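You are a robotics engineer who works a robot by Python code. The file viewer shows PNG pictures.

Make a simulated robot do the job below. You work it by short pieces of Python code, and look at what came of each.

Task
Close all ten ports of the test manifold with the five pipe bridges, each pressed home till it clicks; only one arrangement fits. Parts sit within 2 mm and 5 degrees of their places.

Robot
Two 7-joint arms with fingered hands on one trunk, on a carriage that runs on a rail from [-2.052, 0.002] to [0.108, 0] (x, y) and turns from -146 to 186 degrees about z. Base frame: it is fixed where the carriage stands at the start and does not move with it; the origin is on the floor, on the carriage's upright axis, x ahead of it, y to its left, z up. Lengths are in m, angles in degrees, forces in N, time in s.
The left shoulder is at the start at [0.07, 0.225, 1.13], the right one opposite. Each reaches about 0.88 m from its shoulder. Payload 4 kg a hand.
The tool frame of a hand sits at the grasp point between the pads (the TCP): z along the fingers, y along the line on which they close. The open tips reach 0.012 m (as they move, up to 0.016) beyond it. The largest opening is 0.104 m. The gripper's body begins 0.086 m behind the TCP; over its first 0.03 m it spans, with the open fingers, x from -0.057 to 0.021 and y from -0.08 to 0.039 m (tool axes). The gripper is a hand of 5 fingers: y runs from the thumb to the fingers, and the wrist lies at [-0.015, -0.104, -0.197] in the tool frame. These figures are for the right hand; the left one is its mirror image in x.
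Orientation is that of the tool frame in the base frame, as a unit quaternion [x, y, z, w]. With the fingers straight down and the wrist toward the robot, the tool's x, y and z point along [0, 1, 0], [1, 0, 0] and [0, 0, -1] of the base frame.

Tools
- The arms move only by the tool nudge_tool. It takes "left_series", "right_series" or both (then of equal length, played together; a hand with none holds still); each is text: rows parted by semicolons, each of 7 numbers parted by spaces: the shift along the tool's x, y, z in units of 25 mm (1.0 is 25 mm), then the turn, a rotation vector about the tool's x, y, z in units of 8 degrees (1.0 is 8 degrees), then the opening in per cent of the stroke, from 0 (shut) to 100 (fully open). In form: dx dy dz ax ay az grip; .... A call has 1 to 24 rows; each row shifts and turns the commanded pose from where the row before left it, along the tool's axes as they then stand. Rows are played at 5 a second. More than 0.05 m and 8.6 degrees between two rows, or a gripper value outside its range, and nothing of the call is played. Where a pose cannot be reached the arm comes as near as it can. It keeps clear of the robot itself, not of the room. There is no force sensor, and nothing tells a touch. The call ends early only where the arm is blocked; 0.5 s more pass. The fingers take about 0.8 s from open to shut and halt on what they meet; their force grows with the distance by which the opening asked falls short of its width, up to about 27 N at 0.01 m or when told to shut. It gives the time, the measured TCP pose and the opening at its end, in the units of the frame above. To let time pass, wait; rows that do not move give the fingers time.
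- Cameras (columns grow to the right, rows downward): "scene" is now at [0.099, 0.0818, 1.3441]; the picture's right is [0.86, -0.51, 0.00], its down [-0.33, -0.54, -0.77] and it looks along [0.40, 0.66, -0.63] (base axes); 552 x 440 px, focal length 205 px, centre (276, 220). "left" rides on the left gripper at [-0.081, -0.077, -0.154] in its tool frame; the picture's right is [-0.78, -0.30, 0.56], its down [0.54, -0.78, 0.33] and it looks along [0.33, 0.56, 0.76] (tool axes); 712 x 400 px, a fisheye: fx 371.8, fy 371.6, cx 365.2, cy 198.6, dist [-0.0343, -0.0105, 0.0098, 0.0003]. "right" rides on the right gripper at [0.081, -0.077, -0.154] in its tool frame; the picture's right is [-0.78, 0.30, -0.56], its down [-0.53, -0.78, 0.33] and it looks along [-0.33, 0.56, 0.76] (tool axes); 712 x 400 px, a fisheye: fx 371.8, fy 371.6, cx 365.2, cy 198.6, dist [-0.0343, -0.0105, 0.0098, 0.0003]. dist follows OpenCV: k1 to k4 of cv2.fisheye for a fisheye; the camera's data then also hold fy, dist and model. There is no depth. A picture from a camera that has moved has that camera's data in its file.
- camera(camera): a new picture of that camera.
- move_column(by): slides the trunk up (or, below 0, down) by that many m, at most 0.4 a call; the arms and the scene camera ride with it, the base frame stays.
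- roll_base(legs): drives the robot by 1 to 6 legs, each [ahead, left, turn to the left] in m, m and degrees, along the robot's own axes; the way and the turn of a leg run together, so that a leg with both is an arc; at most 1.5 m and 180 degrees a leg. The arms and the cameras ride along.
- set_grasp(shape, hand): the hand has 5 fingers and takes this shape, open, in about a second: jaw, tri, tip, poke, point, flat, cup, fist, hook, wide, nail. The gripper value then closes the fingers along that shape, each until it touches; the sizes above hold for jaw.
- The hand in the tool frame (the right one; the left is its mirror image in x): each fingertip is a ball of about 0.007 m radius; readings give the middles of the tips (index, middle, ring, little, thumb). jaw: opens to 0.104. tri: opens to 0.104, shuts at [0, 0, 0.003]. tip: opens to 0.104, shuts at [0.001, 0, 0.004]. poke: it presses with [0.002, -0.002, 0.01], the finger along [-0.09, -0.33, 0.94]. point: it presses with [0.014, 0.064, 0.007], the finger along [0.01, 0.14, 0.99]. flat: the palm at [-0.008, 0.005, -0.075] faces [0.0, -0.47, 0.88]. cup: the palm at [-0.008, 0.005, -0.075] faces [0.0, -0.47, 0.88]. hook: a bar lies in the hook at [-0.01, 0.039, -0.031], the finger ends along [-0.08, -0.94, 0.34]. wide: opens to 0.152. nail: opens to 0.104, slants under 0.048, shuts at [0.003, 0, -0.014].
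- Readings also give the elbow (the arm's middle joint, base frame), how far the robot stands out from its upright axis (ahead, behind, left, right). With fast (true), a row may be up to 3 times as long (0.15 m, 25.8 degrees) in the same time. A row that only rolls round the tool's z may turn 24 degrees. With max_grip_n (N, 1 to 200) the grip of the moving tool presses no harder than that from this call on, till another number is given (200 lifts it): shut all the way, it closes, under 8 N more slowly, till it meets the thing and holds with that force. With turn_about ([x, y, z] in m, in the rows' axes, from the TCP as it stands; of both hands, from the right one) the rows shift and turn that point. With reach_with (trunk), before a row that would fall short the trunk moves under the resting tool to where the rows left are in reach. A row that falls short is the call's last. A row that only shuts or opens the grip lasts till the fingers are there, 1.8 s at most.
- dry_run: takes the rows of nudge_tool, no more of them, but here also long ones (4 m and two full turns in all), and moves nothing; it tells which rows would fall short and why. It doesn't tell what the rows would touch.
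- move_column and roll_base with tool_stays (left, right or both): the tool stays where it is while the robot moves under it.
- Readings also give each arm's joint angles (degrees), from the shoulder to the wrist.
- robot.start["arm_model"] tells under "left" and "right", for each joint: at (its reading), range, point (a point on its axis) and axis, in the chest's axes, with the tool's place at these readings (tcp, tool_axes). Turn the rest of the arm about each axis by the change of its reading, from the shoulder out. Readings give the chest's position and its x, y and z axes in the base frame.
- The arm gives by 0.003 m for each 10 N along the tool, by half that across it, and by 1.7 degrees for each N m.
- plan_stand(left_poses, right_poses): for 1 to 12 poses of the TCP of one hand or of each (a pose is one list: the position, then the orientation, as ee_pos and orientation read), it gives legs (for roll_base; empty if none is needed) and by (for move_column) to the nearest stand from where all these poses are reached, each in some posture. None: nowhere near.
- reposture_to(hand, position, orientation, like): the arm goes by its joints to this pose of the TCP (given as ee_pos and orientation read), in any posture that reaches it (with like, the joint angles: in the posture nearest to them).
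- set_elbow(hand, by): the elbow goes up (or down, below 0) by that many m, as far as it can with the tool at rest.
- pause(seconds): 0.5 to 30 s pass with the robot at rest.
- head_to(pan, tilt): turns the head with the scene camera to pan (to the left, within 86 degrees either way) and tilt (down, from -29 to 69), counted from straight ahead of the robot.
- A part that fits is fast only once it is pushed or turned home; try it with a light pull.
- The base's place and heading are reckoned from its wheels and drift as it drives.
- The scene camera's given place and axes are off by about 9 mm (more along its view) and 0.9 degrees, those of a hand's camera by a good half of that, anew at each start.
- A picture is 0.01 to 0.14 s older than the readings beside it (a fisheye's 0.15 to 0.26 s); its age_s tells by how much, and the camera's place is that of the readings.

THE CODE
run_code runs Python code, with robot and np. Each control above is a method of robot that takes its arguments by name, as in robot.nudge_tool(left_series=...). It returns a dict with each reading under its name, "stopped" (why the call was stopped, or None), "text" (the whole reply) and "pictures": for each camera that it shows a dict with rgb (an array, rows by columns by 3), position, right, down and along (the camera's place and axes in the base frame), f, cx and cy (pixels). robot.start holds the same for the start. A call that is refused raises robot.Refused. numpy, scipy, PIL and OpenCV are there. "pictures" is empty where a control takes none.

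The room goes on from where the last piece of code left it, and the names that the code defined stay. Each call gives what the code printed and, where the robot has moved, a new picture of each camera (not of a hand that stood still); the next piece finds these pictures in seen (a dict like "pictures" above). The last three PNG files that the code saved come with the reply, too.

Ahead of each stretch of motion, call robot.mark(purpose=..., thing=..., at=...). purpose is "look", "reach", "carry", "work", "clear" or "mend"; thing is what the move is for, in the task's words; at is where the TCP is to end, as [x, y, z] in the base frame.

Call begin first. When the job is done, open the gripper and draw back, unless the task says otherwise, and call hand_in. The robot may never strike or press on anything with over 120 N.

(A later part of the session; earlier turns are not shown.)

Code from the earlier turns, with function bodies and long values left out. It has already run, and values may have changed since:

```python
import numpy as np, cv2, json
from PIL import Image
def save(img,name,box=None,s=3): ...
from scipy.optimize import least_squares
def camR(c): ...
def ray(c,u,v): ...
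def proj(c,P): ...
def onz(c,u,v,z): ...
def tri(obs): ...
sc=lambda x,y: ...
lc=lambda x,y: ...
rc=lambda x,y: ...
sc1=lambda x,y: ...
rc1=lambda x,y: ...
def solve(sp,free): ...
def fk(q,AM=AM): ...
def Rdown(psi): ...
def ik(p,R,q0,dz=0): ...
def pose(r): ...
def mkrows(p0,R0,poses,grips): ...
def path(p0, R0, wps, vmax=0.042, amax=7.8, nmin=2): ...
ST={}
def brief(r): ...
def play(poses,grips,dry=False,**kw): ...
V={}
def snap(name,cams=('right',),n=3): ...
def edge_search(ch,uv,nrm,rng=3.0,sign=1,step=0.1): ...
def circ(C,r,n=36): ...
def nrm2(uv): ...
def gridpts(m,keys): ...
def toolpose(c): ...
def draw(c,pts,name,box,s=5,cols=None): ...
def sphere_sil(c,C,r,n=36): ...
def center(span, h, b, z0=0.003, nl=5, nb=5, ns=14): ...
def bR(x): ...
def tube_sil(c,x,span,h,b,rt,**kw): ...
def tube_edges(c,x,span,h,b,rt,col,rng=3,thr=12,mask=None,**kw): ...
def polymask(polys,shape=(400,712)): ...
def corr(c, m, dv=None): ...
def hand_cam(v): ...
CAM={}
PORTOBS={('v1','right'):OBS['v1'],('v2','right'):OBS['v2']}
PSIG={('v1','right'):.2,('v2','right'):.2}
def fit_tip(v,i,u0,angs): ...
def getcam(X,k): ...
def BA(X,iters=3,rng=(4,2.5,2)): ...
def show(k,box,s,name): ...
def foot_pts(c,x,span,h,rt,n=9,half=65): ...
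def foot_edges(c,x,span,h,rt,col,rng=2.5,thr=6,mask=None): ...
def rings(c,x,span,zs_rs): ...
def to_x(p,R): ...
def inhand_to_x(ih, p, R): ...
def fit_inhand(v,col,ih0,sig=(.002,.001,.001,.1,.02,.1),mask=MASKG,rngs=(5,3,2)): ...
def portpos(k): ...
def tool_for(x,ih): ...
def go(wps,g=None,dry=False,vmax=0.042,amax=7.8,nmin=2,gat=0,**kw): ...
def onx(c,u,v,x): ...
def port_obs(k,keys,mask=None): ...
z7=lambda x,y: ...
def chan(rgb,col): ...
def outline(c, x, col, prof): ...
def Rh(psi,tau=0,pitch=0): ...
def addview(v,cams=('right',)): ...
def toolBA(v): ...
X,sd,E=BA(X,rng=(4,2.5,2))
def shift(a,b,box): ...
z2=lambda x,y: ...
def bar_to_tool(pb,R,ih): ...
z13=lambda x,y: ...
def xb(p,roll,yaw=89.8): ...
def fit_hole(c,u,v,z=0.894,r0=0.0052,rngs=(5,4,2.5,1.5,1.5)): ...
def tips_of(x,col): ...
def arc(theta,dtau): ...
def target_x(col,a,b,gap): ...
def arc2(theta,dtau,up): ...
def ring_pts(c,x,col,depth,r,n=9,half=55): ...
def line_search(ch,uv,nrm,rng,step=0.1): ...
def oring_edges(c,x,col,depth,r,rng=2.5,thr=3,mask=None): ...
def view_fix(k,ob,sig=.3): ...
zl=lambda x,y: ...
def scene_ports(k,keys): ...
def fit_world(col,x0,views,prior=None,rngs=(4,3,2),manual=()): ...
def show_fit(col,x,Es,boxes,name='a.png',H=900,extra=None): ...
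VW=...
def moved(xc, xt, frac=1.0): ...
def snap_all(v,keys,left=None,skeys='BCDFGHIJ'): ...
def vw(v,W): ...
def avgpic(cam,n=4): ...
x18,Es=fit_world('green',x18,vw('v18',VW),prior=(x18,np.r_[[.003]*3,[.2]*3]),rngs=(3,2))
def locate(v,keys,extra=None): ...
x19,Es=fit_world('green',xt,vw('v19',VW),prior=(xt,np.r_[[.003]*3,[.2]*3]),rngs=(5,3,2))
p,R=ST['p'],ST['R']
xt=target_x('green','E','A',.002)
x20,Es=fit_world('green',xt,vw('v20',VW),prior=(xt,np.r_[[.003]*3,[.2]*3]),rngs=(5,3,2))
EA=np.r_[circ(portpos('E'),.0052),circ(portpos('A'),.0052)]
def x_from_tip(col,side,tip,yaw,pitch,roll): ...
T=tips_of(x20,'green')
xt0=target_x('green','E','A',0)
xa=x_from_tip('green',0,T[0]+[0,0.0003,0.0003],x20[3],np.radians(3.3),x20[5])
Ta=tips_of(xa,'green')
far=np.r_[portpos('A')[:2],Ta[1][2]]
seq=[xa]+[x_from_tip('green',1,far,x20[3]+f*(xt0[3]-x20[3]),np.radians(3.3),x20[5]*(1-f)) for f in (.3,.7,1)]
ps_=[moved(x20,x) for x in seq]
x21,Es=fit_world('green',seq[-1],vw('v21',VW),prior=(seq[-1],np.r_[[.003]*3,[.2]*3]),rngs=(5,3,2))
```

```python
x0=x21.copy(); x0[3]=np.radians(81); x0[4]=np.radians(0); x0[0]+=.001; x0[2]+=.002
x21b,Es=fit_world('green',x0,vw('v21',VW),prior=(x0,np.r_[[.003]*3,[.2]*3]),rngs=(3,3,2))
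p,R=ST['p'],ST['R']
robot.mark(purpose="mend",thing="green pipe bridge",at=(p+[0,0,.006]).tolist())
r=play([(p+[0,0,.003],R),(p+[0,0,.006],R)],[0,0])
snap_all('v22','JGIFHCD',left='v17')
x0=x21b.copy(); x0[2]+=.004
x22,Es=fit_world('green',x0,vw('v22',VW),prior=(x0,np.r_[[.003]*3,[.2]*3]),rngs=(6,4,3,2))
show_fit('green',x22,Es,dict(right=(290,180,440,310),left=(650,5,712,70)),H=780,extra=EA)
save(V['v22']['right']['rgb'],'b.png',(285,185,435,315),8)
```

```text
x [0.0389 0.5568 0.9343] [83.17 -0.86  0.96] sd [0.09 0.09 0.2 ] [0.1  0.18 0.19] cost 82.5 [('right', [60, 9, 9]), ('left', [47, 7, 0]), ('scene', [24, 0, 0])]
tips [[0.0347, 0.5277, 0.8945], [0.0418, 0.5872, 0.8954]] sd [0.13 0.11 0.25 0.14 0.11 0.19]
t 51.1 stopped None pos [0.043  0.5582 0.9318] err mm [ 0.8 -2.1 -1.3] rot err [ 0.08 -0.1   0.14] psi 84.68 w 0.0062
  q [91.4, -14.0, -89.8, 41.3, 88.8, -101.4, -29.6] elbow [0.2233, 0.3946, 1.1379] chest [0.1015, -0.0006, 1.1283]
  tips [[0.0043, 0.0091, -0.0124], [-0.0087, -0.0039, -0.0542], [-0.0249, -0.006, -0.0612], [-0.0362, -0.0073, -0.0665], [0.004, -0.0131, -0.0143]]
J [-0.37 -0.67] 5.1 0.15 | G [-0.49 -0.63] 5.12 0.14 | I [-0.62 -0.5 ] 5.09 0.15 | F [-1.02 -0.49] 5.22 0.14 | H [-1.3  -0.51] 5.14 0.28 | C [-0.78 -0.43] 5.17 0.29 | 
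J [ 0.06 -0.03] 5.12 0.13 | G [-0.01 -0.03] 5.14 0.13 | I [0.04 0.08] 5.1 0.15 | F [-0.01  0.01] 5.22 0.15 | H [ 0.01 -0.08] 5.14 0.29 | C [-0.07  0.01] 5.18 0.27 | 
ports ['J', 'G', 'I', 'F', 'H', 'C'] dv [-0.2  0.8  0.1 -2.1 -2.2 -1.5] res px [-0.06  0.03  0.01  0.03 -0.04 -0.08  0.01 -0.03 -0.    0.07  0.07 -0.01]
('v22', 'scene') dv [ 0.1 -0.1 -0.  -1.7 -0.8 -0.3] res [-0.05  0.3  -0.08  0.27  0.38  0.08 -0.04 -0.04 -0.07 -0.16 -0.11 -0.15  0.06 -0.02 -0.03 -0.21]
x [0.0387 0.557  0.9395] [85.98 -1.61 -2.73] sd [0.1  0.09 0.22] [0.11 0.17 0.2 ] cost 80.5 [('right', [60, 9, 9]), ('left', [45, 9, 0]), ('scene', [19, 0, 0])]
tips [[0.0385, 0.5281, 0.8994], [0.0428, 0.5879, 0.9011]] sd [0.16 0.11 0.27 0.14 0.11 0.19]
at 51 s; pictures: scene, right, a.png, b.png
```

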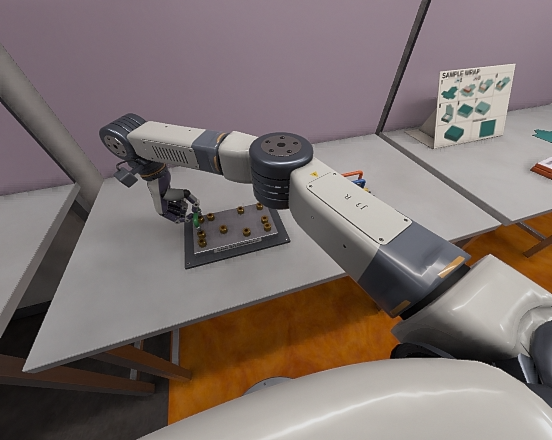

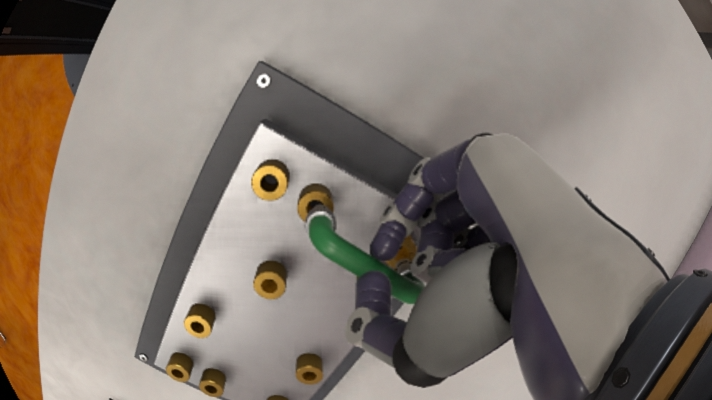

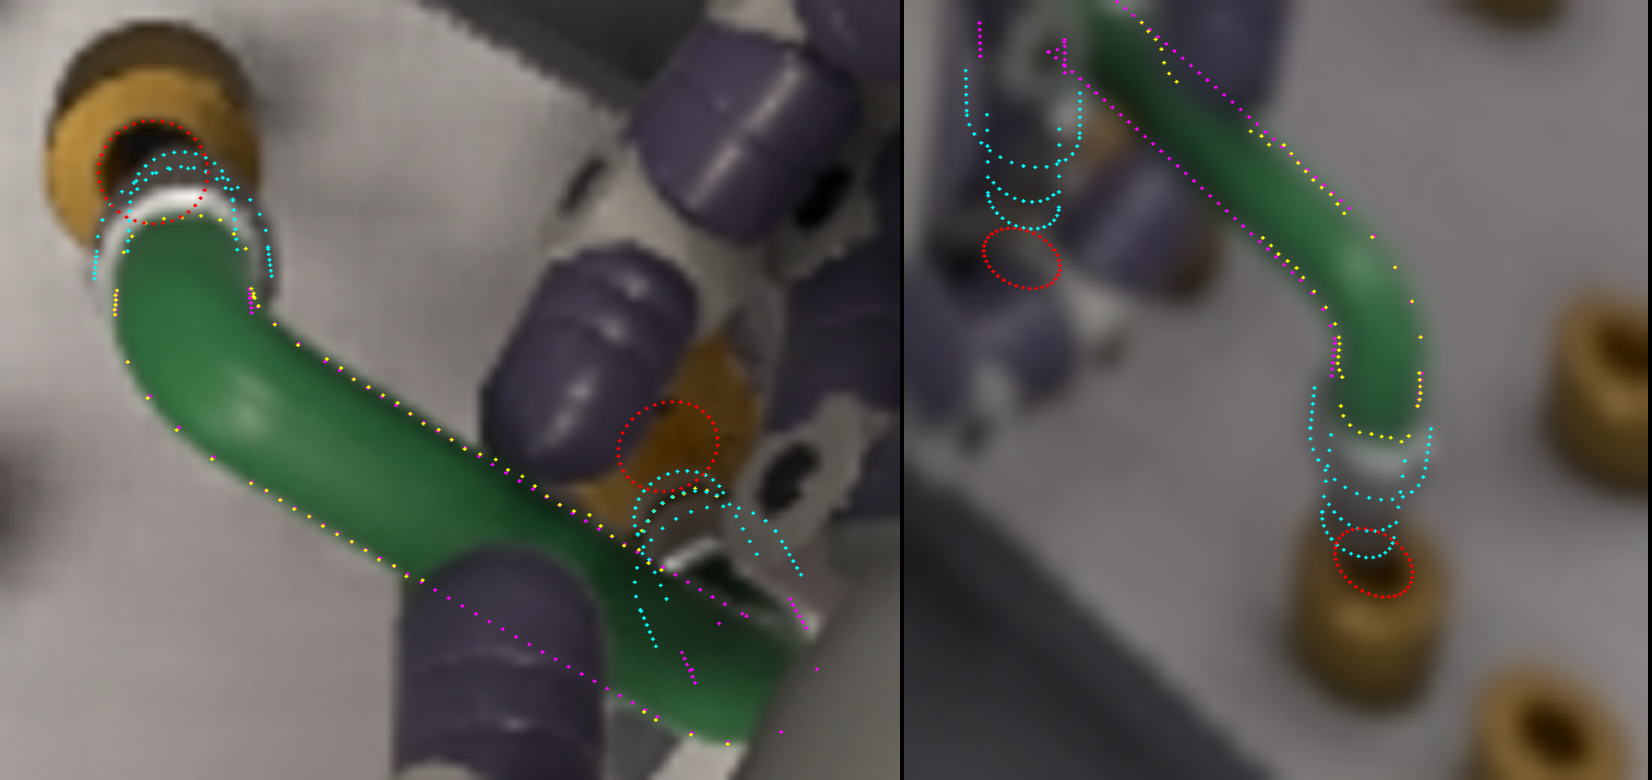

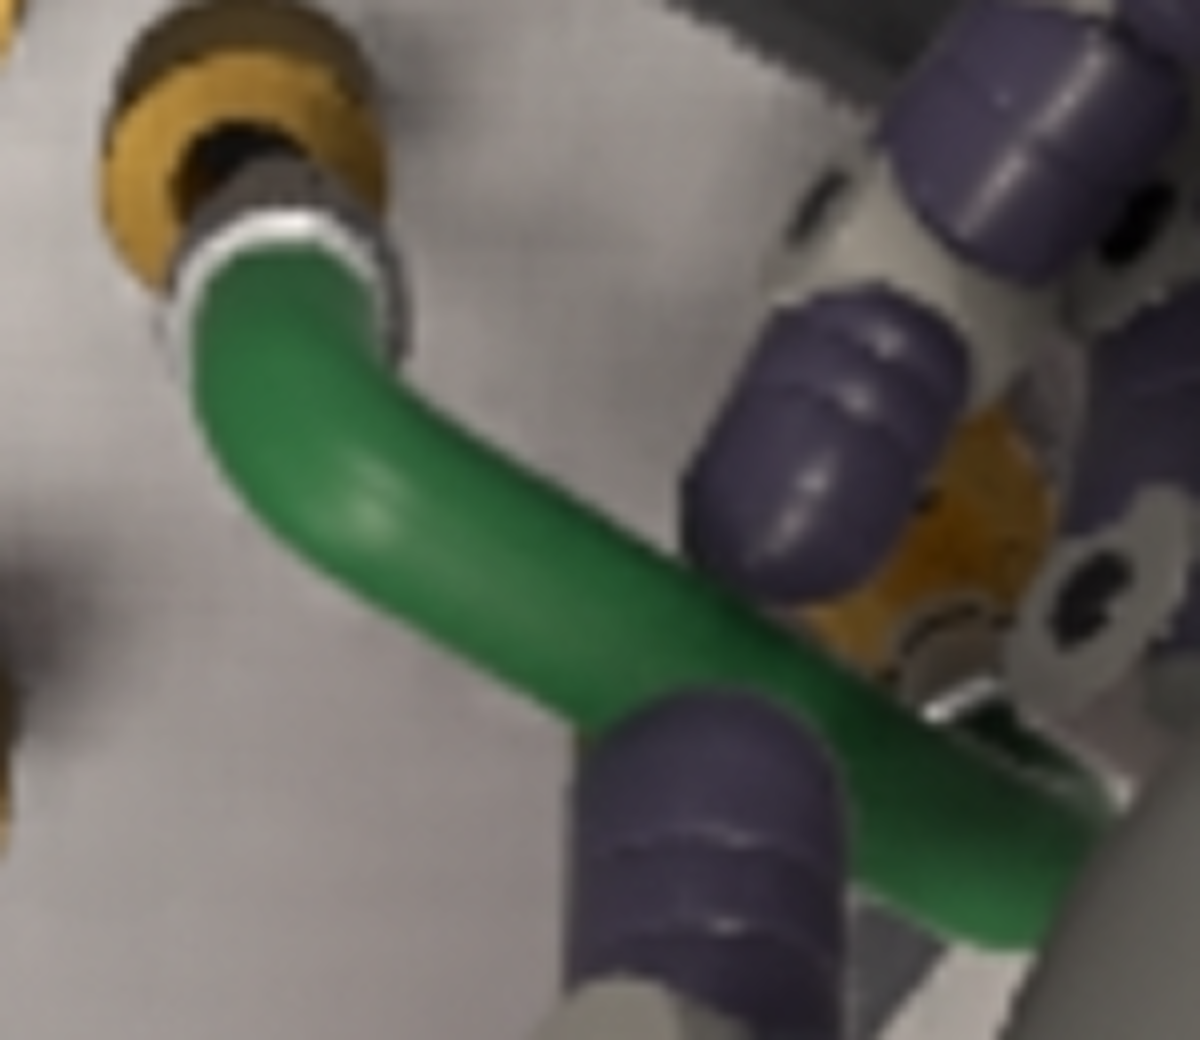

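```python
def snap(name,cams=('right',),n=3):
    ST['r']=robot.pause(seconds=0.5)
    V[name]={k:avgpic(k,n) for k in cams}; V[name]['r']=ST['r']; return V[name]
def port_obs(k,keys,mask=None):
    c=getcam(X,k);out={}
    for n in keys:
        u,v=proj(c,portpos(n))[0]
        if not(10<u<700 and 10<v<390): continue
        o=fit_hole(c,u,v,z=X['man'][2])
        if o is None: continue
        if o[2]<0.35 and 0.0049<o[1]<0.0055: out[n]=o[0]
    return out
def tiperr(x,col,a,b):
    e=(tips_of(x,col)-[portpos(a),portpos(b)])*1000; print('tip error mm',a,e[0].round(2),b,e[1].round(2)); return e
snap_all('v22','JGIFHCD',left='v17')
x22,Es=fit_world('green',x22,vw('v22',VW),prior=(x22,np.r_[[.003]*3,[.2]*3]),rngs=(4,3,2)); tiperr(x22,'green','E','A')
xt=target_x('green','E','A',0.003); pt,Rt=moved(x22,xt)
go([(pt,Rt),(pt-[0,0,.014],Rt)],dry=True,vmax=0.003,amax=2)
robot.mark(purpose="carry",thing="green pipe bridge",at=pt.tolist())
r=go([(pt,Rt)],vmax=0.003,amax=2)
snap_all('v23','JGIFHCD',left='v17')
x23,Es=fit_world('green',xt,vw('v23',VW),prior=(xt,np.r_[[.003]*3,[.2]*3]),rngs=(5,3,2)); tiperr(x23,'green','E','A')
show_fit('green',x23,Es,dict(right=(290,180,440,310),left=(650,5,712,70)),H=780,extra=EA)
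```

```text
ports ['J', 'G', 'I', 'F', 'H', 'C'] dv [-0.1  0.8  0.3 -1.7 -1.8 -1.5] res px [ 0.01  0.04 -0.01 -0.03 -0.07 -0.02  0.09 -0.03 -0.02  0.03  0.    0.01]
('v22', 'scene') dv [ 0.1 -0.1 -0.1 -1.6 -0.8 -0.4] res [-0.02  0.38 -0.05  0.09  0.36  0.1   0.03 -0.01 -0.1  -0.14 -0.14 -0.17  0.04 -0.   -0.05 -0.19]
x [0.0387 0.5578 0.9398] [90.   -0.06  1.94] sd [0.1  0.08 0.22] [0.12 0.17 0.23] cost 60.8 [('right', [60, 9, 7]), ('left', [40, 9, 0]), ('scene', [16, 0, 0])]
tips [[0.0373, 0.5278, 0.9005], [0.0373, 0.5878, 0.9005]] sd [0.16 0.11 0.26 0.17 0.11 0.2 ]
tip error mm E [-1.33  2.81  4.93] A [-1.54  2.81  4.99]
8 rows
every row is in reach
right fingertips at the last pose, as now bent (base frame): [[0.025, 0.554, 0.919], [0.005, 0.571, 0.955], [0.003, 0.588, 0.96], [0.0, 0.599, 0.964], [0.039, 0.555, 0.937]]
t 52.5 stopped None pos [0.042  0.5558 0.9309] err mm [-0.6 -1.8 -0.4] rot err [-0.21  0.07  0.18] psi 84.42 w 0.0069
  q [91.2, -15.0, -90.4, 40.4, 88.4, -102.6, -29.6] elbow [0.2163, 0.3901, 1.1348] chest [0.1015, -0.0007, 1.1283]
  tips [[0.0038, 0.01, -0.0137], [-0.0087, -0.0039, -0.0542], [-0.0249, -0.006, -0.0612], [-0.0362, -0.0073, -0.0665], [0.003, -0.0132, -0.0147]]
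ports ['J', 'G', 'I', 'F', 'H', 'C'] dv [ 0.8  0.7 -0.3 -2.2 -3.  -0.3] res px [-0.07  0.01  0.06  0.04  0.   -0.05  0.05 -0.02 -0.02  0.04 -0.03 -0.02]
('v23', 'scene') dv [ 0.  -0.3  0.2 -1.9 -0.6 -1.5] res [-0.13  0.37 -0.17  0.26  1.18  0.06 -0.16  0.01 -0.21 -0.2  -0.21 -0.13 -0.01 -0.05 -0.16 -0.25]
x [0.0394 0.555  0.9381] [89.97  0.14  0.31] sd [0.1  0.08 0.21] [0.14 0.17 0.28] cost 91.2 [('right', [60, 9, 6]), ('left', [50, 9, 0]), ('scene', [20, 0, 0])]
tips [[0.0391, 0.5249, 0.8989], [0.0392, 0.5849, 0.8987]] sd [0.18 0.11 0.25 0.23 0.11 0.19]
tip error mm E [ 0.48 -0.1   3.29] A [ 0.3  -0.1   3.15]
at 53 s; pictures: scene, right, a.png
```

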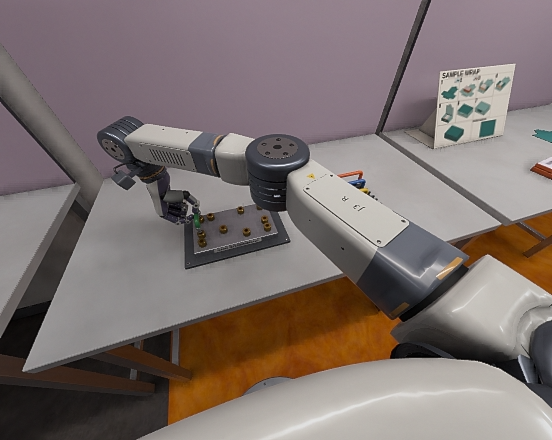

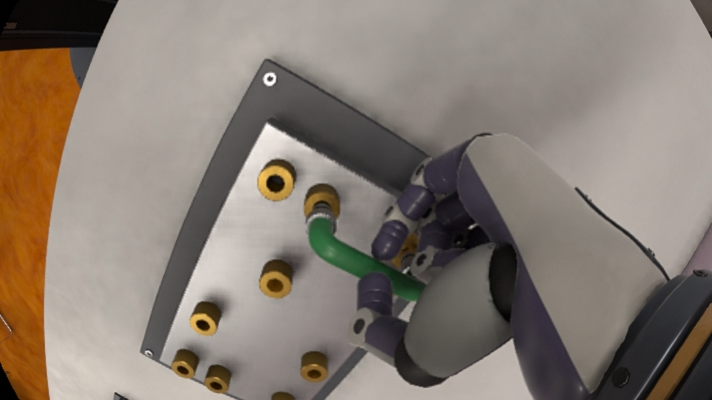

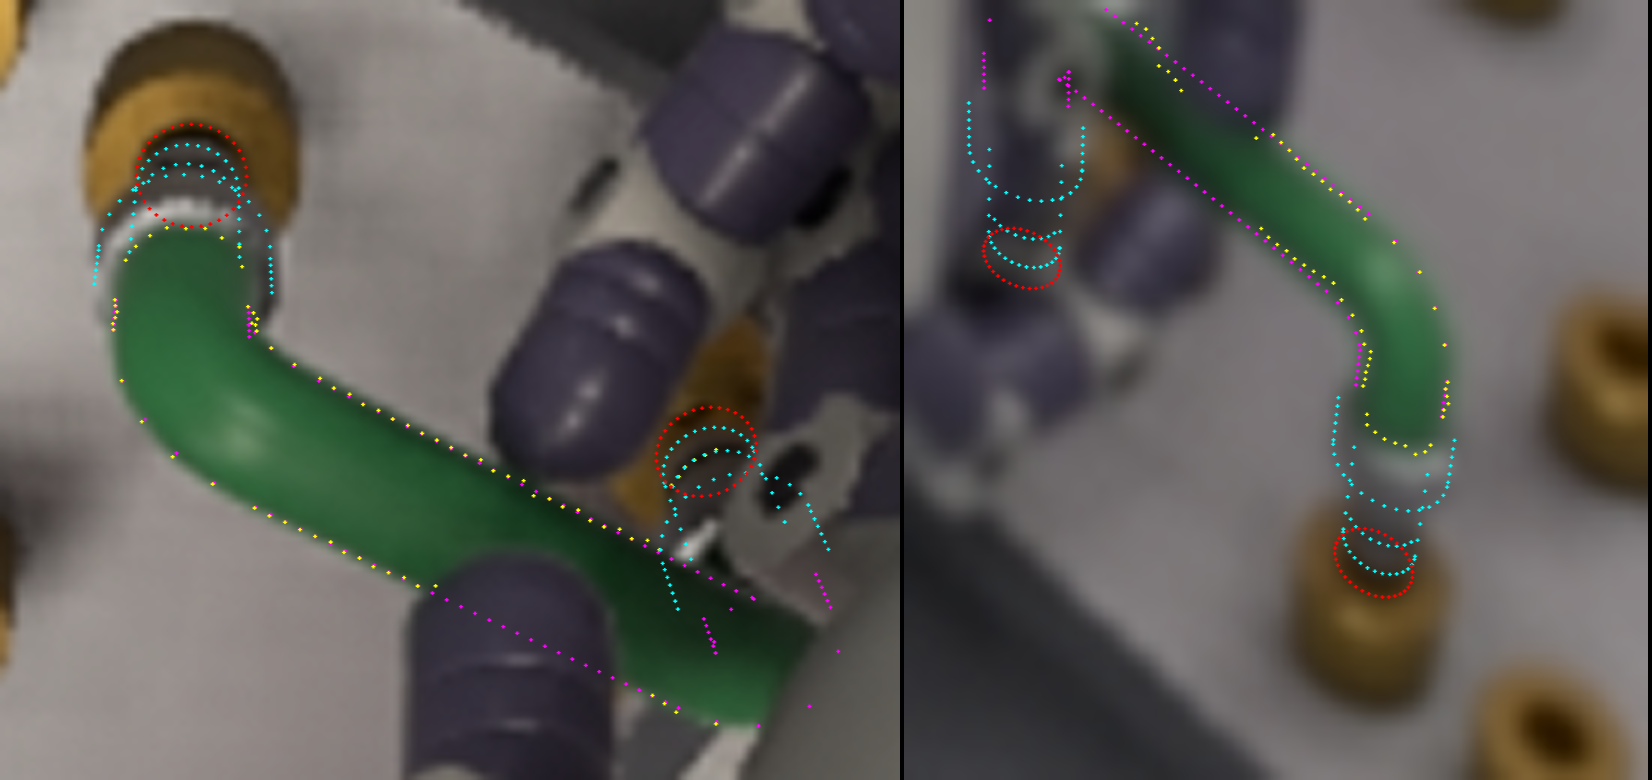

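```python
p,R=ST['p']+[-0.0002,0.0001,0],ST['R']
ps_=[(p-[0,0,d],R) for d in (.001,.0025,.004,.006,.008)]
robot.mark(purpose="carry",thing="green pipe bridge",at=ps_[-1][0].tolist())
r=play(ps_,[0]*len(ps_))
snap_all('v24','JGIFHCD',left='v17',skeys='BCGFHIJ'); brief(ST['r'])
xt=target_x('green','E','A',-.0045)
x24,Es=fit_world('green',xt,vw('v24',VW),prior=(xt,np.r_[[.003]*3,[.2]*3]),rngs=(5,3,2)); tiperr(x24,'green','E','A')
show_fit('green',x24,Es,dict(right=(290,180,440,310),left=(650,5,712,70)),H=780,extra=EA)
save(V['v24']['right']['rgb'],'b.png',(285,185,435,315),8)
```

```text
t 54.2 stopped None pos [0.0432 0.5569 0.924 ] err mm [ 0.8 -0.8  0.7] rot err [-0.21  0.07  0.18] psi 84.42 w 0.0069
  q [90.4, -15.1, -90.7, 40.2, 87.9, -102.0, -29.7] elbow [0.2149, 0.3961, 1.1313] chest [0.1014, -0.0006, 1.1283]
  tips [[0.0038, 0.01, -0.0137], [-0.0087, -0.0039, -0.0542], [-0.0249, -0.006, -0.0612], [-0.0362, -0.0073, -0.0665], [0.003, -0.0132, -0.0147]]
ports ['J', 'I', 'F', 'H', 'C'] dv [ 0.2 -0.  -0.6 -1.  -2.1 -0.4] res px [ 0.02  0.02  0.02  0.02 -0.1  -0.01  0.06 -0.   -0.   -0.01]
('v24', 'scene') dv [ 0.2  0.  -0.2 -1.5 -1.   0.1] res [ 0.03  0.39 -0.04  0.12 -0.04 -0.1   0.07  0.01 -0.11 -0.26  0.13  0.03 -0.   -0.15]
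t 54.7 stopped None pos [0.0431 0.5569 0.924 ] err mm [ 0.7 -0.8  0.7] rot err [-0.21  0.07  0.18] psi 84.42 w 0.0069
  q [90.4, -15.1, -90.7, 40.2, 87.9, -102.0, -29.7] elbow [0.2149, 0.3961, 1.1313] chest [0.1014, -0.0006, 1.1283]
  tips [[0.0038, 0.01, -0.0137], [-0.0087, -0.0039, -0.0542], [-0.0249, -0.006, -0.0612], [-0.0362, -0.0073, -0.0665], [0.003, -0.0132, -0.0147]]
x [0.0394 0.5551 0.9305] [90.29  0.12  0.72] sd [0.1  0.08 0.2 ] [0.13 0.17 0.26] cost 67.3 [('right', [61, 9, 6]), ('left', [44, 9, 0]), ('scene', [24, 0, 0])]
tips [[0.0391, 0.5251, 0.8912], [0.0388, 0.5851, 0.8911]] sd [0.17 0.11 0.24 0.21 0.11 0.19]
tip error mm E [ 0.44  0.05 -4.32] A [-0.08  0.05 -4.45]
at 55 s; pictures: scene, right, a.png, b.png
```

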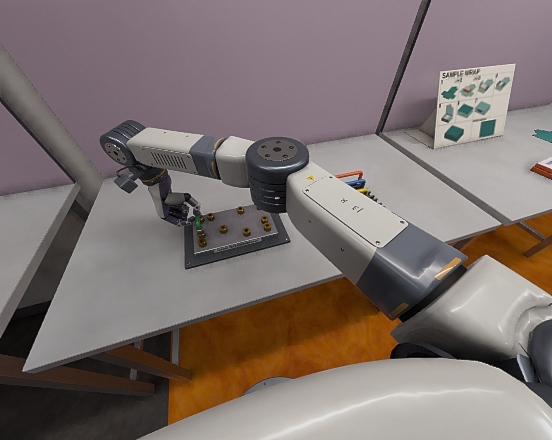

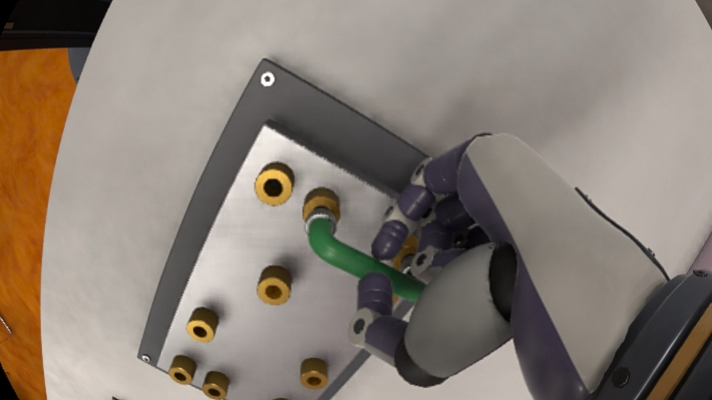

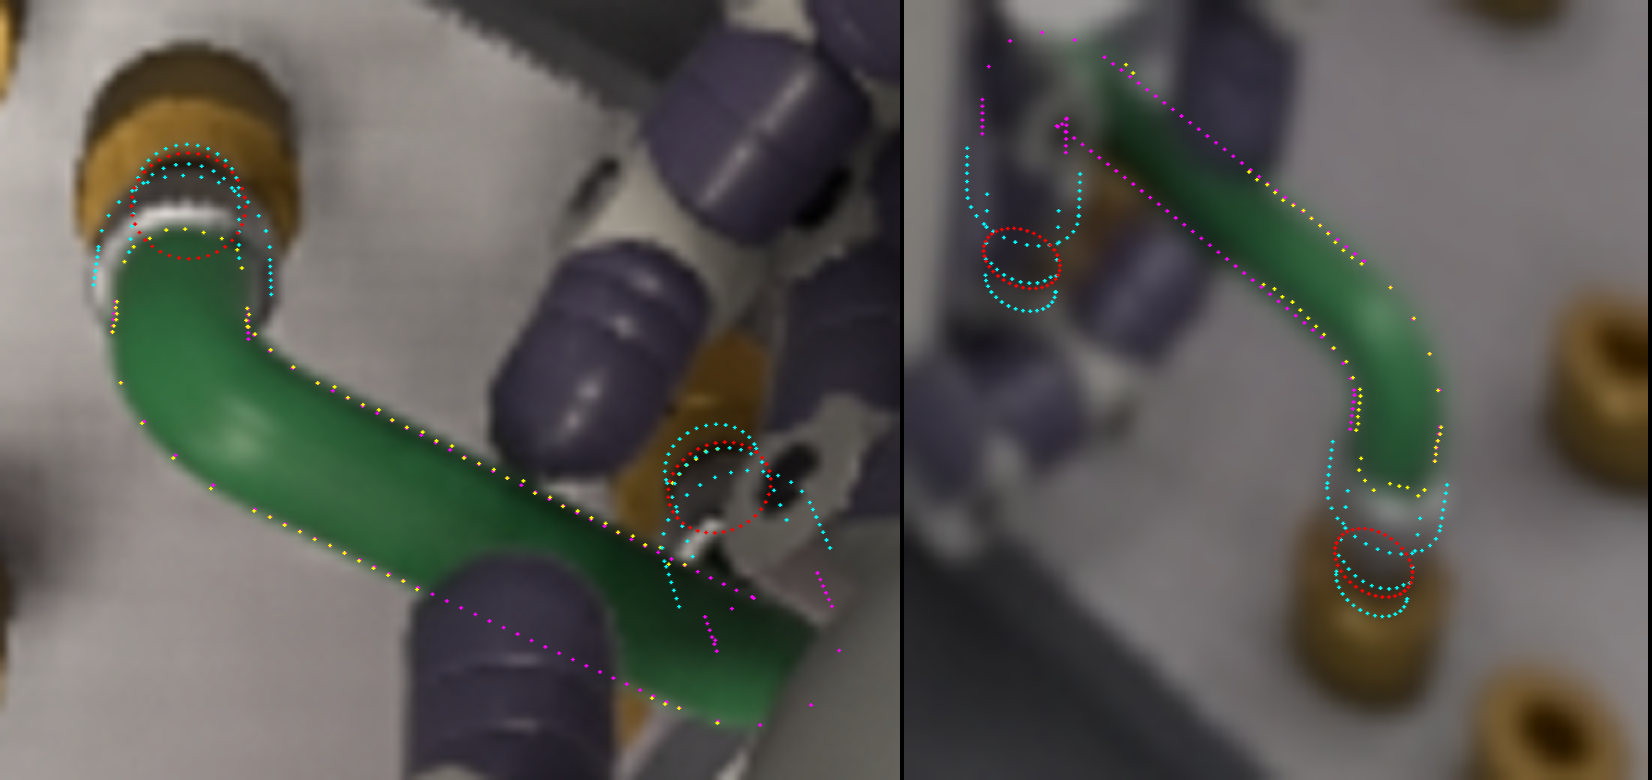

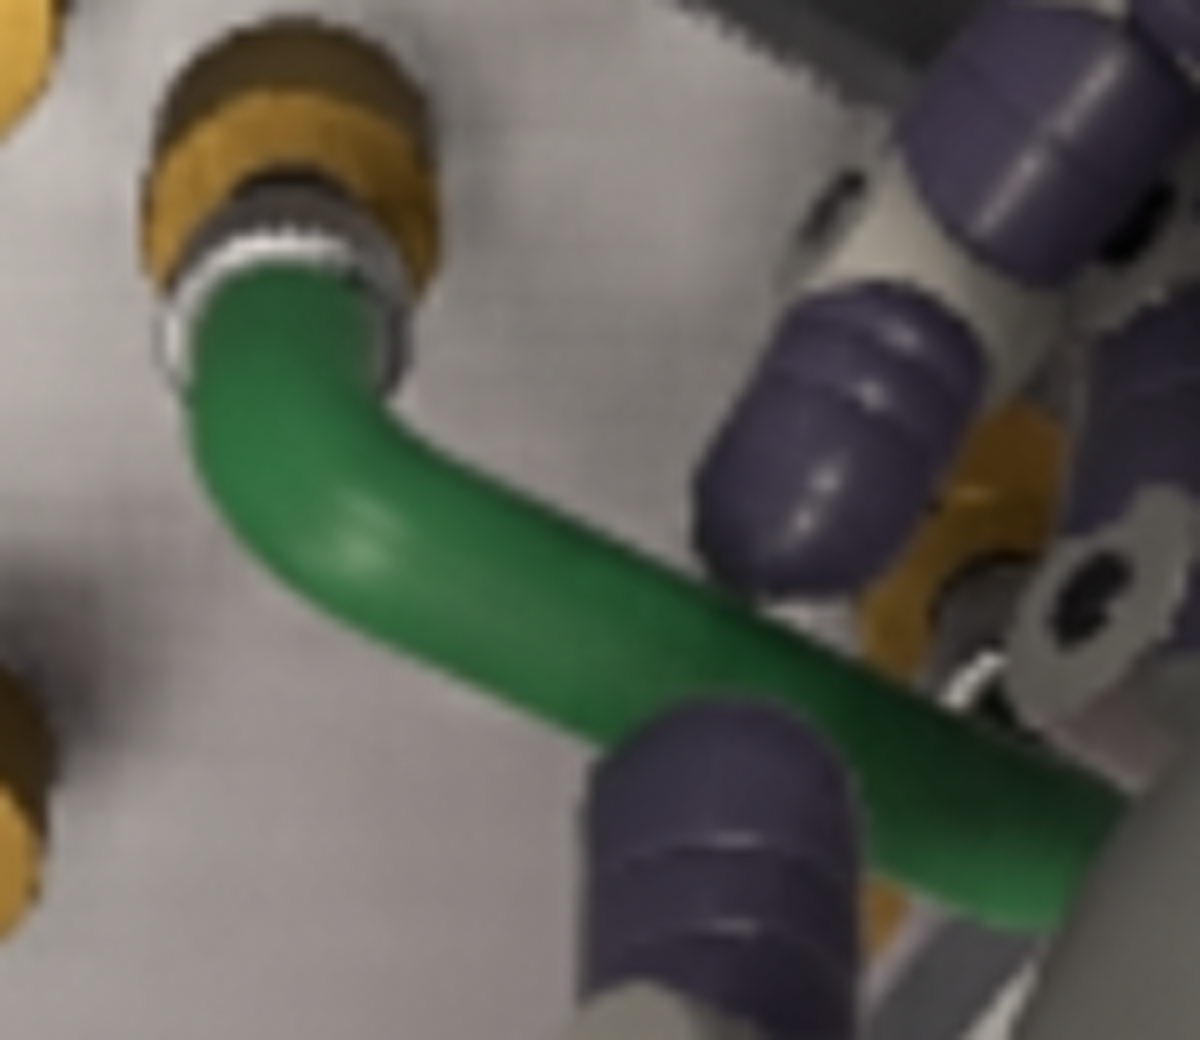

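```python
p,R=ST['p'],ST['R']
ps_=[(p-[0.0003,0,d],R) for d in (.002,.0045,.007,.009,.011)]
robot.mark(purpose="work",thing="green pipe bridge",at=ps_[-1][0].tolist())
r=play(ps_,[0]*len(ps_))
snap_all('v25','JGIFHCD',left='v17',skeys='BCGFHIJ'); brief(ST['r'])
VW2={k:dict(o,oring=()) for k,o in VW.items()}
xt=target_x('green','E','A',-.012)
x25,Es=fit_world('green',xt,vw('v25',VW2),prior=(xt,np.r_[[.003]*3,[.2]*3]),rngs=(5,3,2)); tiperr(x25,'green','E','A')
show_fit('green',x25,Es,dict(right=(290,180,440,310),left=(650,5,712,70)),H=780,extra=EA)
save(V['v25']['right']['rgb'],'b.png',(285,185,435,315),8)
```

```text
t 56.2 stopped None pos [0.0421 0.5559 0.913 ] err mm [ 0.  -1.8  0.7] rot err [-0.07  0.06  0.25] psi 84.49 w 0.0072
  q [89.6, -15.2, -92.3, 40.1, 88.4, -100.5, -29.6] elbow [0.219, 0.3954, 1.1286] chest [0.1002, -0.001, 1.1327]
  tips [[0.0035, 0.0089, -0.0142], [-0.0087, -0.0039, -0.0542], [-0.0249, -0.006, -0.0612], [-0.0362, -0.0073, -0.0665], [0.0026, -0.0142, -0.0152]]
ports ['J', 'I', 'F', 'H'] dv [ 0.3  0.2  0.1  0.2 -2.6 -0. ] res px [ 0.03  0.03 -0.03 -0.04 -0.02  0.    0.02  0.01]
('v25', 'scene') dv [ 0.   0.1 -0.3 -1.6 -0.7  0.1] res [ 0.04  0.3   0.17  0.37  0.08 -0.16 -0.2  -0.03  0.12 -0.19 -0.14 -0.06 -0.07 -0.15]
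t 56.7 stopped None pos [0.0421 0.5559 0.9131] err mm [ 0.  -1.8  0.8] rot err [-0.17  0.25  0.1 ] psi 84.35 w 0.0072
  q [89.6, -15.2, -92.2, 40.2, 88.4, -100.5, -29.6] elbow [0.219, 0.3954, 1.1286] chest [0.1003, -0.0009, 1.1326]
  tips [[0.0035, 0.0089, -0.0142], [-0.0087, -0.0039, -0.0542], [-0.0249, -0.006, -0.0612], [-0.0362, -0.0073, -0.0665], [0.0026, -0.0142, -0.0152]]
x [0.0385 0.5551 0.9208] [89.78  0.36 -1.18] sd [0.18 0.2  0.39] [0.4  0.94 0.42] cost 67.9 [('right', [59, 9, 0]), ('left', [39, 9, 0]), ('scene', [27, 0, 0])]
tips [[0.0392, 0.5248, 0.8817], [0.0394, 0.5848, 0.8813]] sd [0.24 0.46 0.31 0.48 0.47 0.83]
tip error mm E [  0.5   -0.19 -13.89] A [  0.52  -0.19 -14.27]
at 57 s; pictures: scene, right, a.png, b.png
```

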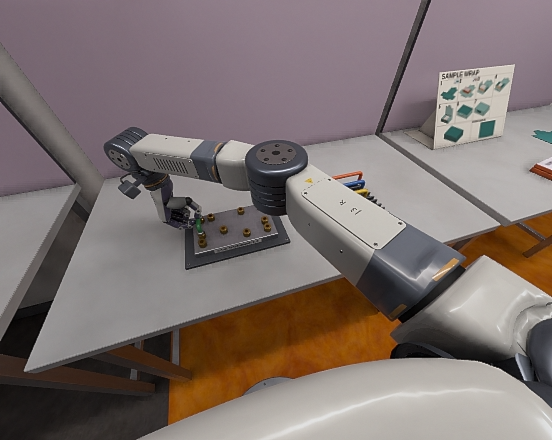

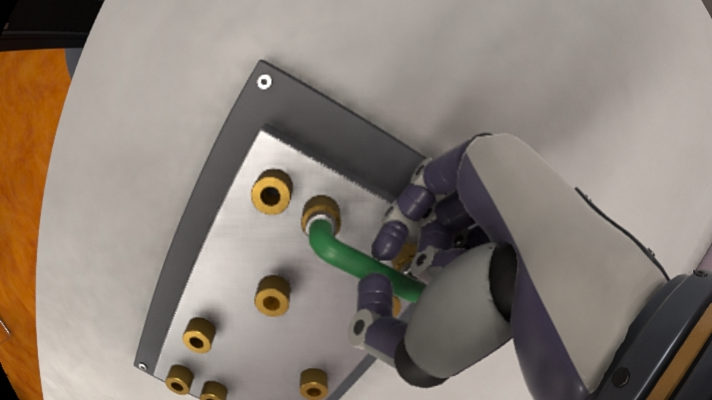

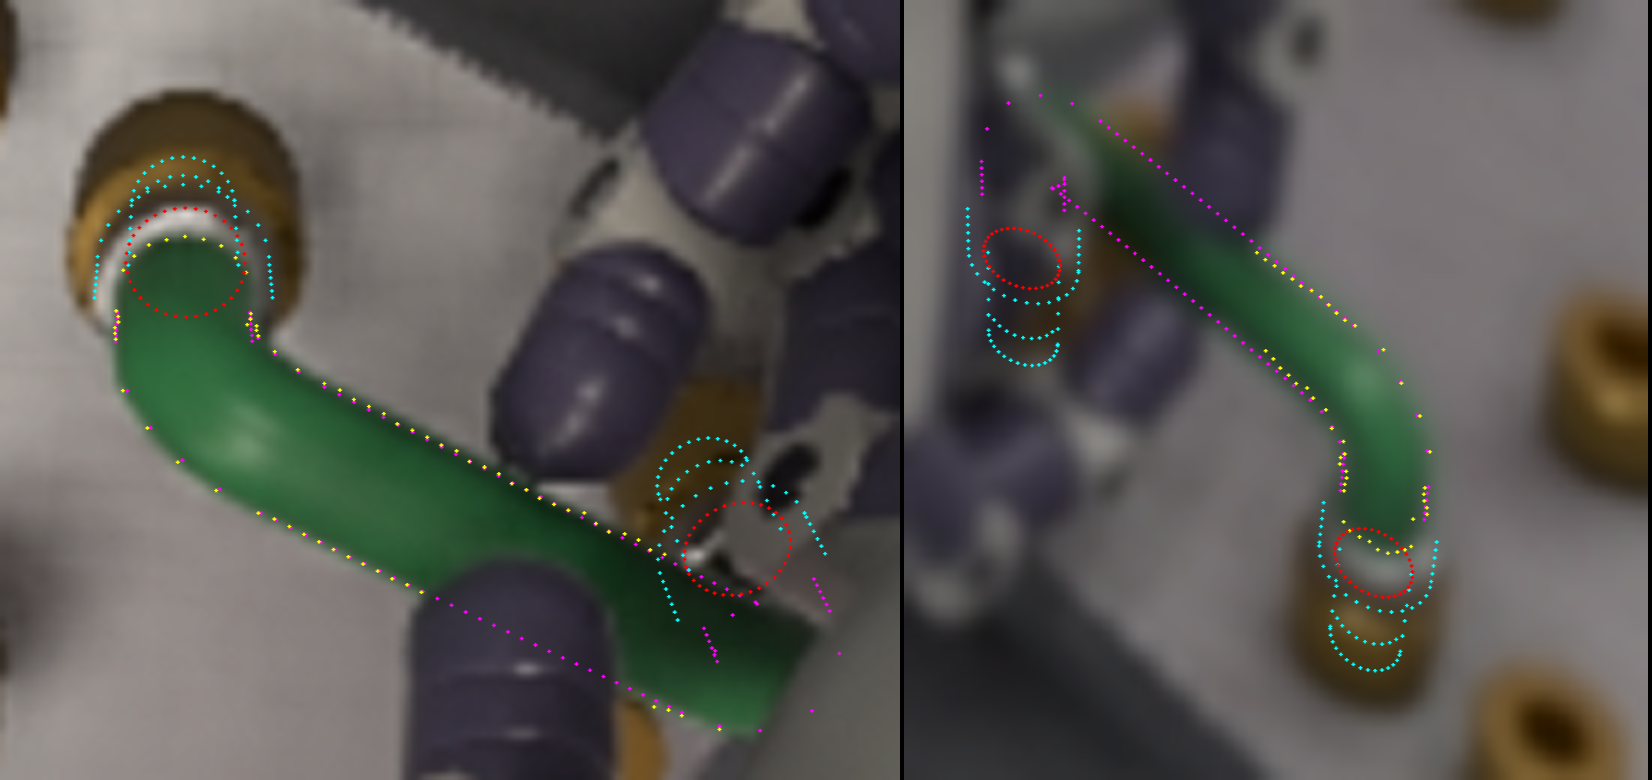

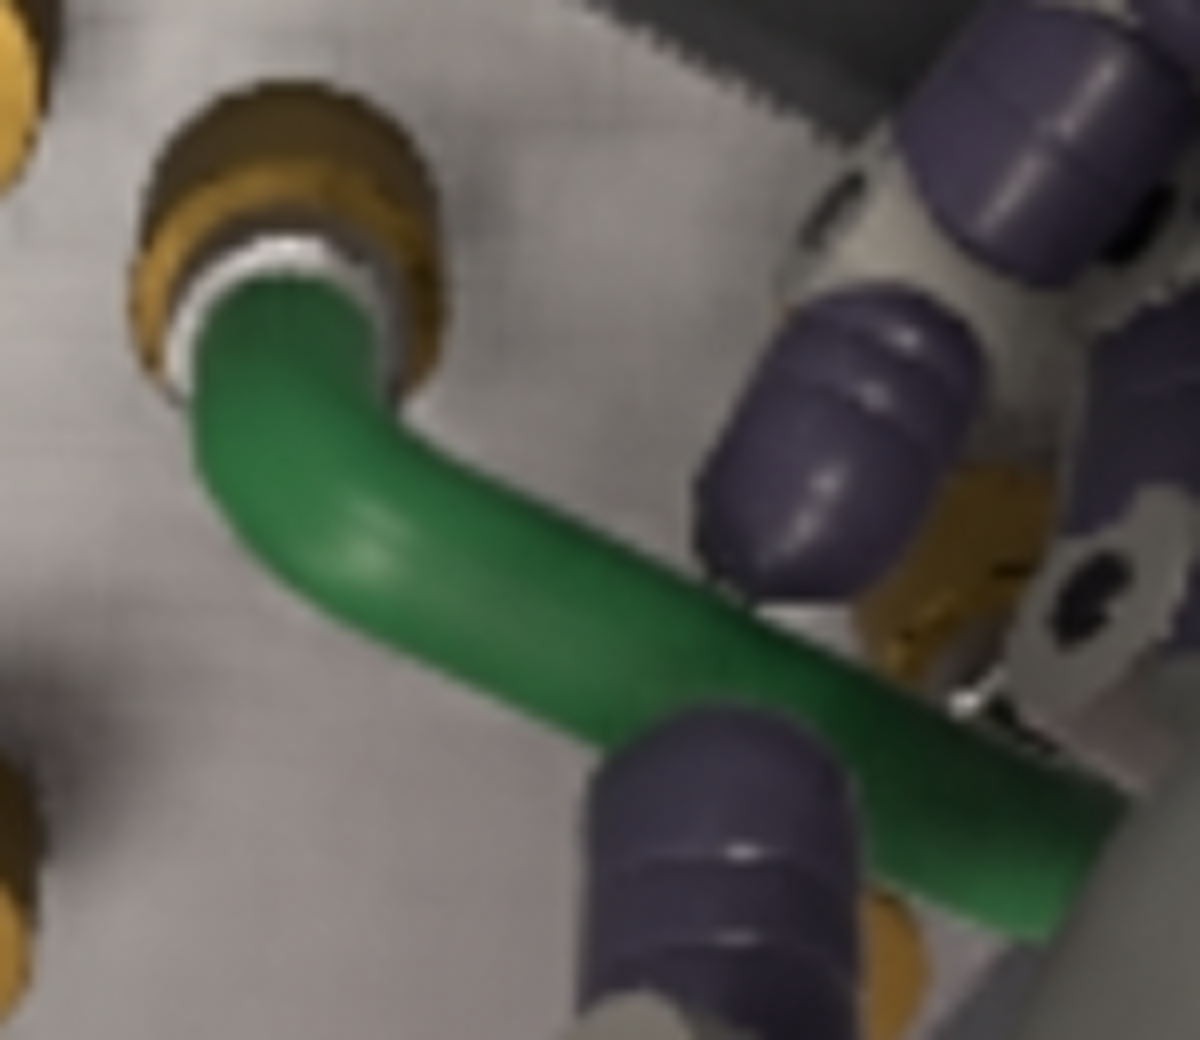

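```python
p,R=ST['p'],ST['R']; p_seat=p.copy()
ps_=[(p-[0,0,d],R) for d in (.002,.004,.006,.006)]
robot.mark(purpose="work",thing="green pipe bridge",at=ps_[-1][0].tolist())
r=play(ps_,[0]*len(ps_))
snap_all('v26','JGIFHCD',left='v17',skeys='BCGFHIJ'); brief(ST['r'])
x26,Es=fit_world('green',x25,vw('v26',VW2),prior=(x25,np.r_[[.003]*3,[.2]*3]),rngs=(5,3,2)); tiperr(x26,'green','E','A')
show_fit('green',x26,Es,dict(right=(290,180,440,310),left=(650,5,712,70)),H=780,extra=EA)
```

```text
t 57.7 stopped None pos [0.0437 0.5557 0.9103] err mm [ 1.6 -2.   4. ] rot err [0.   0.06 0.1 ] psi 84.34 w 0.006
  q [89.3, -15.2, -92.3, 40.0, 88.1, -100.3, -29.6] elbow [0.214, 0.3928, 1.1265] chest [0.1004, -0.0007, 1.1314]
  tips [[0.0046, 0.008, -0.0135], [-0.0087, -0.0039, -0.0542], [-0.0249, -0.006, -0.0612], [-0.0362, -0.0073, -0.0665], [0.0016, -0.014, -0.0142]]
ports ['J', 'I', 'F', 'H'] dv [ 0.1 -0.1 -0.1 -2.7 -0.9 -1.7] res px [ 0.03  0.05 -0.1  -0.07  0.08 -0.03 -0.02  0.05]
('v26', 'scene') dv [-0.  -0.  -0.  -1.6 -0.2 -0.1] res [ 0.27  0.31  0.03  0.37  0.03 -0.17 -0.28 -0.04 -0.23 -0.24  0.13  0.02  0.08 -0.17]
t 58.2 stopped None pos [0.0438 0.5558 0.9102] err mm [ 1.7 -1.9  3.9] rot err [0.15 0.05 0.17] psi 84.41 w 0.0068
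  q [89.3, -15.1, -92.3, 40.3, 88.1, -100.2, -29.4] elbow [0.2153, 0.3935, 1.1258] chest [0.1005, -0.0005, 1.1313]
  tips [[0.0046, 0.008, -0.0135], [-0.0087, -0.0039, -0.0542], [-0.0249, -0.006, -0.0612], [-0.0362, -0.0073, -0.0665], [0.0018, -0.0139, -0.0149]]
x [0.0386 0.5549 0.9204] [90.   -0.66 -0.97] sd [0.16 0.19 0.35] [0.37 0.82 0.4 ] cost 68.0 [('right', [59, 9, 0]), ('left', [39, 9, 0]), ('scene', [27, 0, 0])]
tips [[0.0393, 0.5254, 0.8807], [0.0393, 0.5854, 0.8814]] sd [0.24 0.4  0.26 0.47 0.39 0.74]
tip error mm E [  0.61   0.36 -14.81] A [  0.39   0.35 -14.12]
at 58 s; pictures: scene, a.png
```

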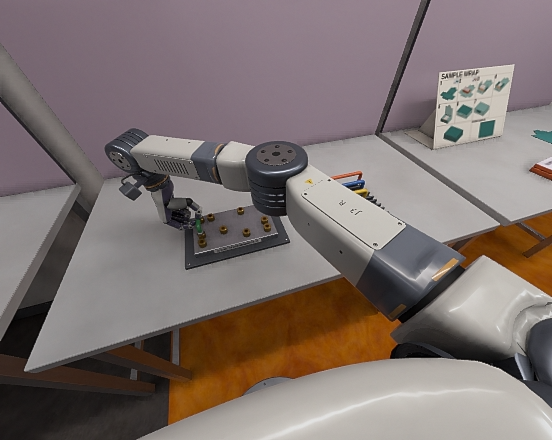

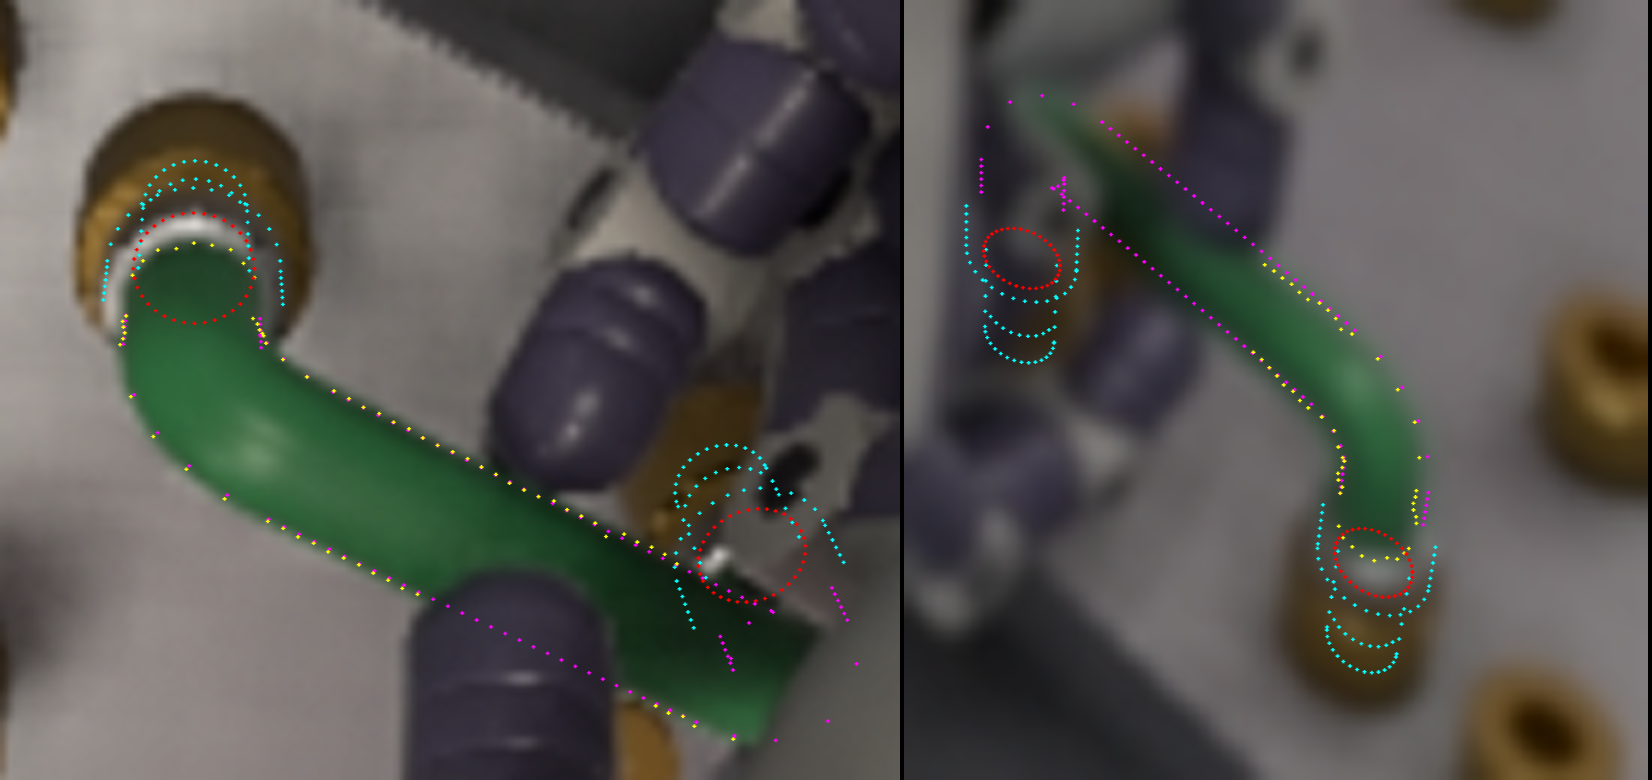

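```python
R=ST['R']
ps_=[(p_seat+[0,0,d],R) for d in (-.002,.002,.0045)]
robot.mark(purpose="work",thing="green pipe bridge",at=ps_[-1][0].tolist())
r=play(ps_,[0]*len(ps_))
snap_all('v27','JGIFHCD',left='v17',skeys='BCGFHIJ'); brief(ST['r'])
x27,Es=fit_world('green',x25,vw('v27',VW2),prior=(x25,np.r_[[.003]*3,[.2]*3]),rngs=(5,3,2)); tiperr(x27,'green','E','A')
show_fit('green',x27,Es,dict(right=(290,180,440,310),left=(650,5,712,70)),H=780,extra=EA)
print(shift(V['v26']['left']['rgb'],V['v27']['left']['rgb'],(678,30,700,58)))
```

```text
t 59.3 stopped None pos [0.0405 0.5565 0.9171] err mm [-1.6 -1.2  0.3] rot err [ 0.   -0.01  0.29] psi 84.52 w 0.0069
  q [89.9, -15.2, -91.8, 40.4, 88.2, -100.8, -29.4] elbow [0.2151, 0.3938, 1.1328] chest [0.1003, -0.0007, 1.132]
  tips [[0.0036, 0.0102, -0.0126], [-0.0087, -0.0039, -0.0542], [-0.0249, -0.006, -0.0612], [-0.0362, -0.0073, -0.0665], [0.0021, -0.011, -0.0156]]
ports ['J', 'I', 'F', 'H', 'C'] dv [ 0.5 -0.3 -0.2 -2.  -0.5 -1.7] res px [ 0.    0.03 -0.03 -0.03 -0.03 -0.03  0.02  0.04  0.03 -0.  ]
('v27', 'scene') dv [ 0.   0.2 -0.3 -1.7 -0.6 -0.2] res [ 0.16  0.3   0.24  0.36 -0.19 -0.07 -0.08 -0.14 -0.01 -0.14 -0.06 -0.07 -0.04 -0.17]
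t 59.9 stopped None pos [0.0405 0.5565 0.9172] err mm [-1.6 -1.2  0.4] rot err [ 0.   -0.01  0.29] psi 84.52 w 0.0065
  q [89.9, -15.2, -91.8, 40.3, 88.2, -100.9, -29.4] elbow [0.2166, 0.3919, 1.1294] chest [0.1004, -0.0007, 1.1321]
  tips [[0.0036, 0.0102, -0.0126], [-0.0087, -0.0039, -0.0542], [-0.0249, -0.006, -0.0612], [-0.0362, -0.0073, -0.0665], [0.0021, -0.011, -0.0156]]
x [0.0381 0.5545 0.9216] [90.6  -1.06 -1.01] sd [0.16 0.2  0.33] [0.37 0.84 0.46] cost 80.4 [('right', [63, 9, 0]), ('left', [39, 9, 0]), ('scene', [30, 0, 0])]
tips [[0.0391, 0.5252, 0.8817], [0.0384, 0.5852, 0.8828]] sd [0.26 0.41 0.32 0.51 0.39 0.72]
tip error mm E [  0.4    0.22 -13.84] A [ -0.45   0.21 -12.73]
(array([ 1.14, -0.11], dtype=float32), 0.957)
at 60 s; pictures: scene, right, a.png
```

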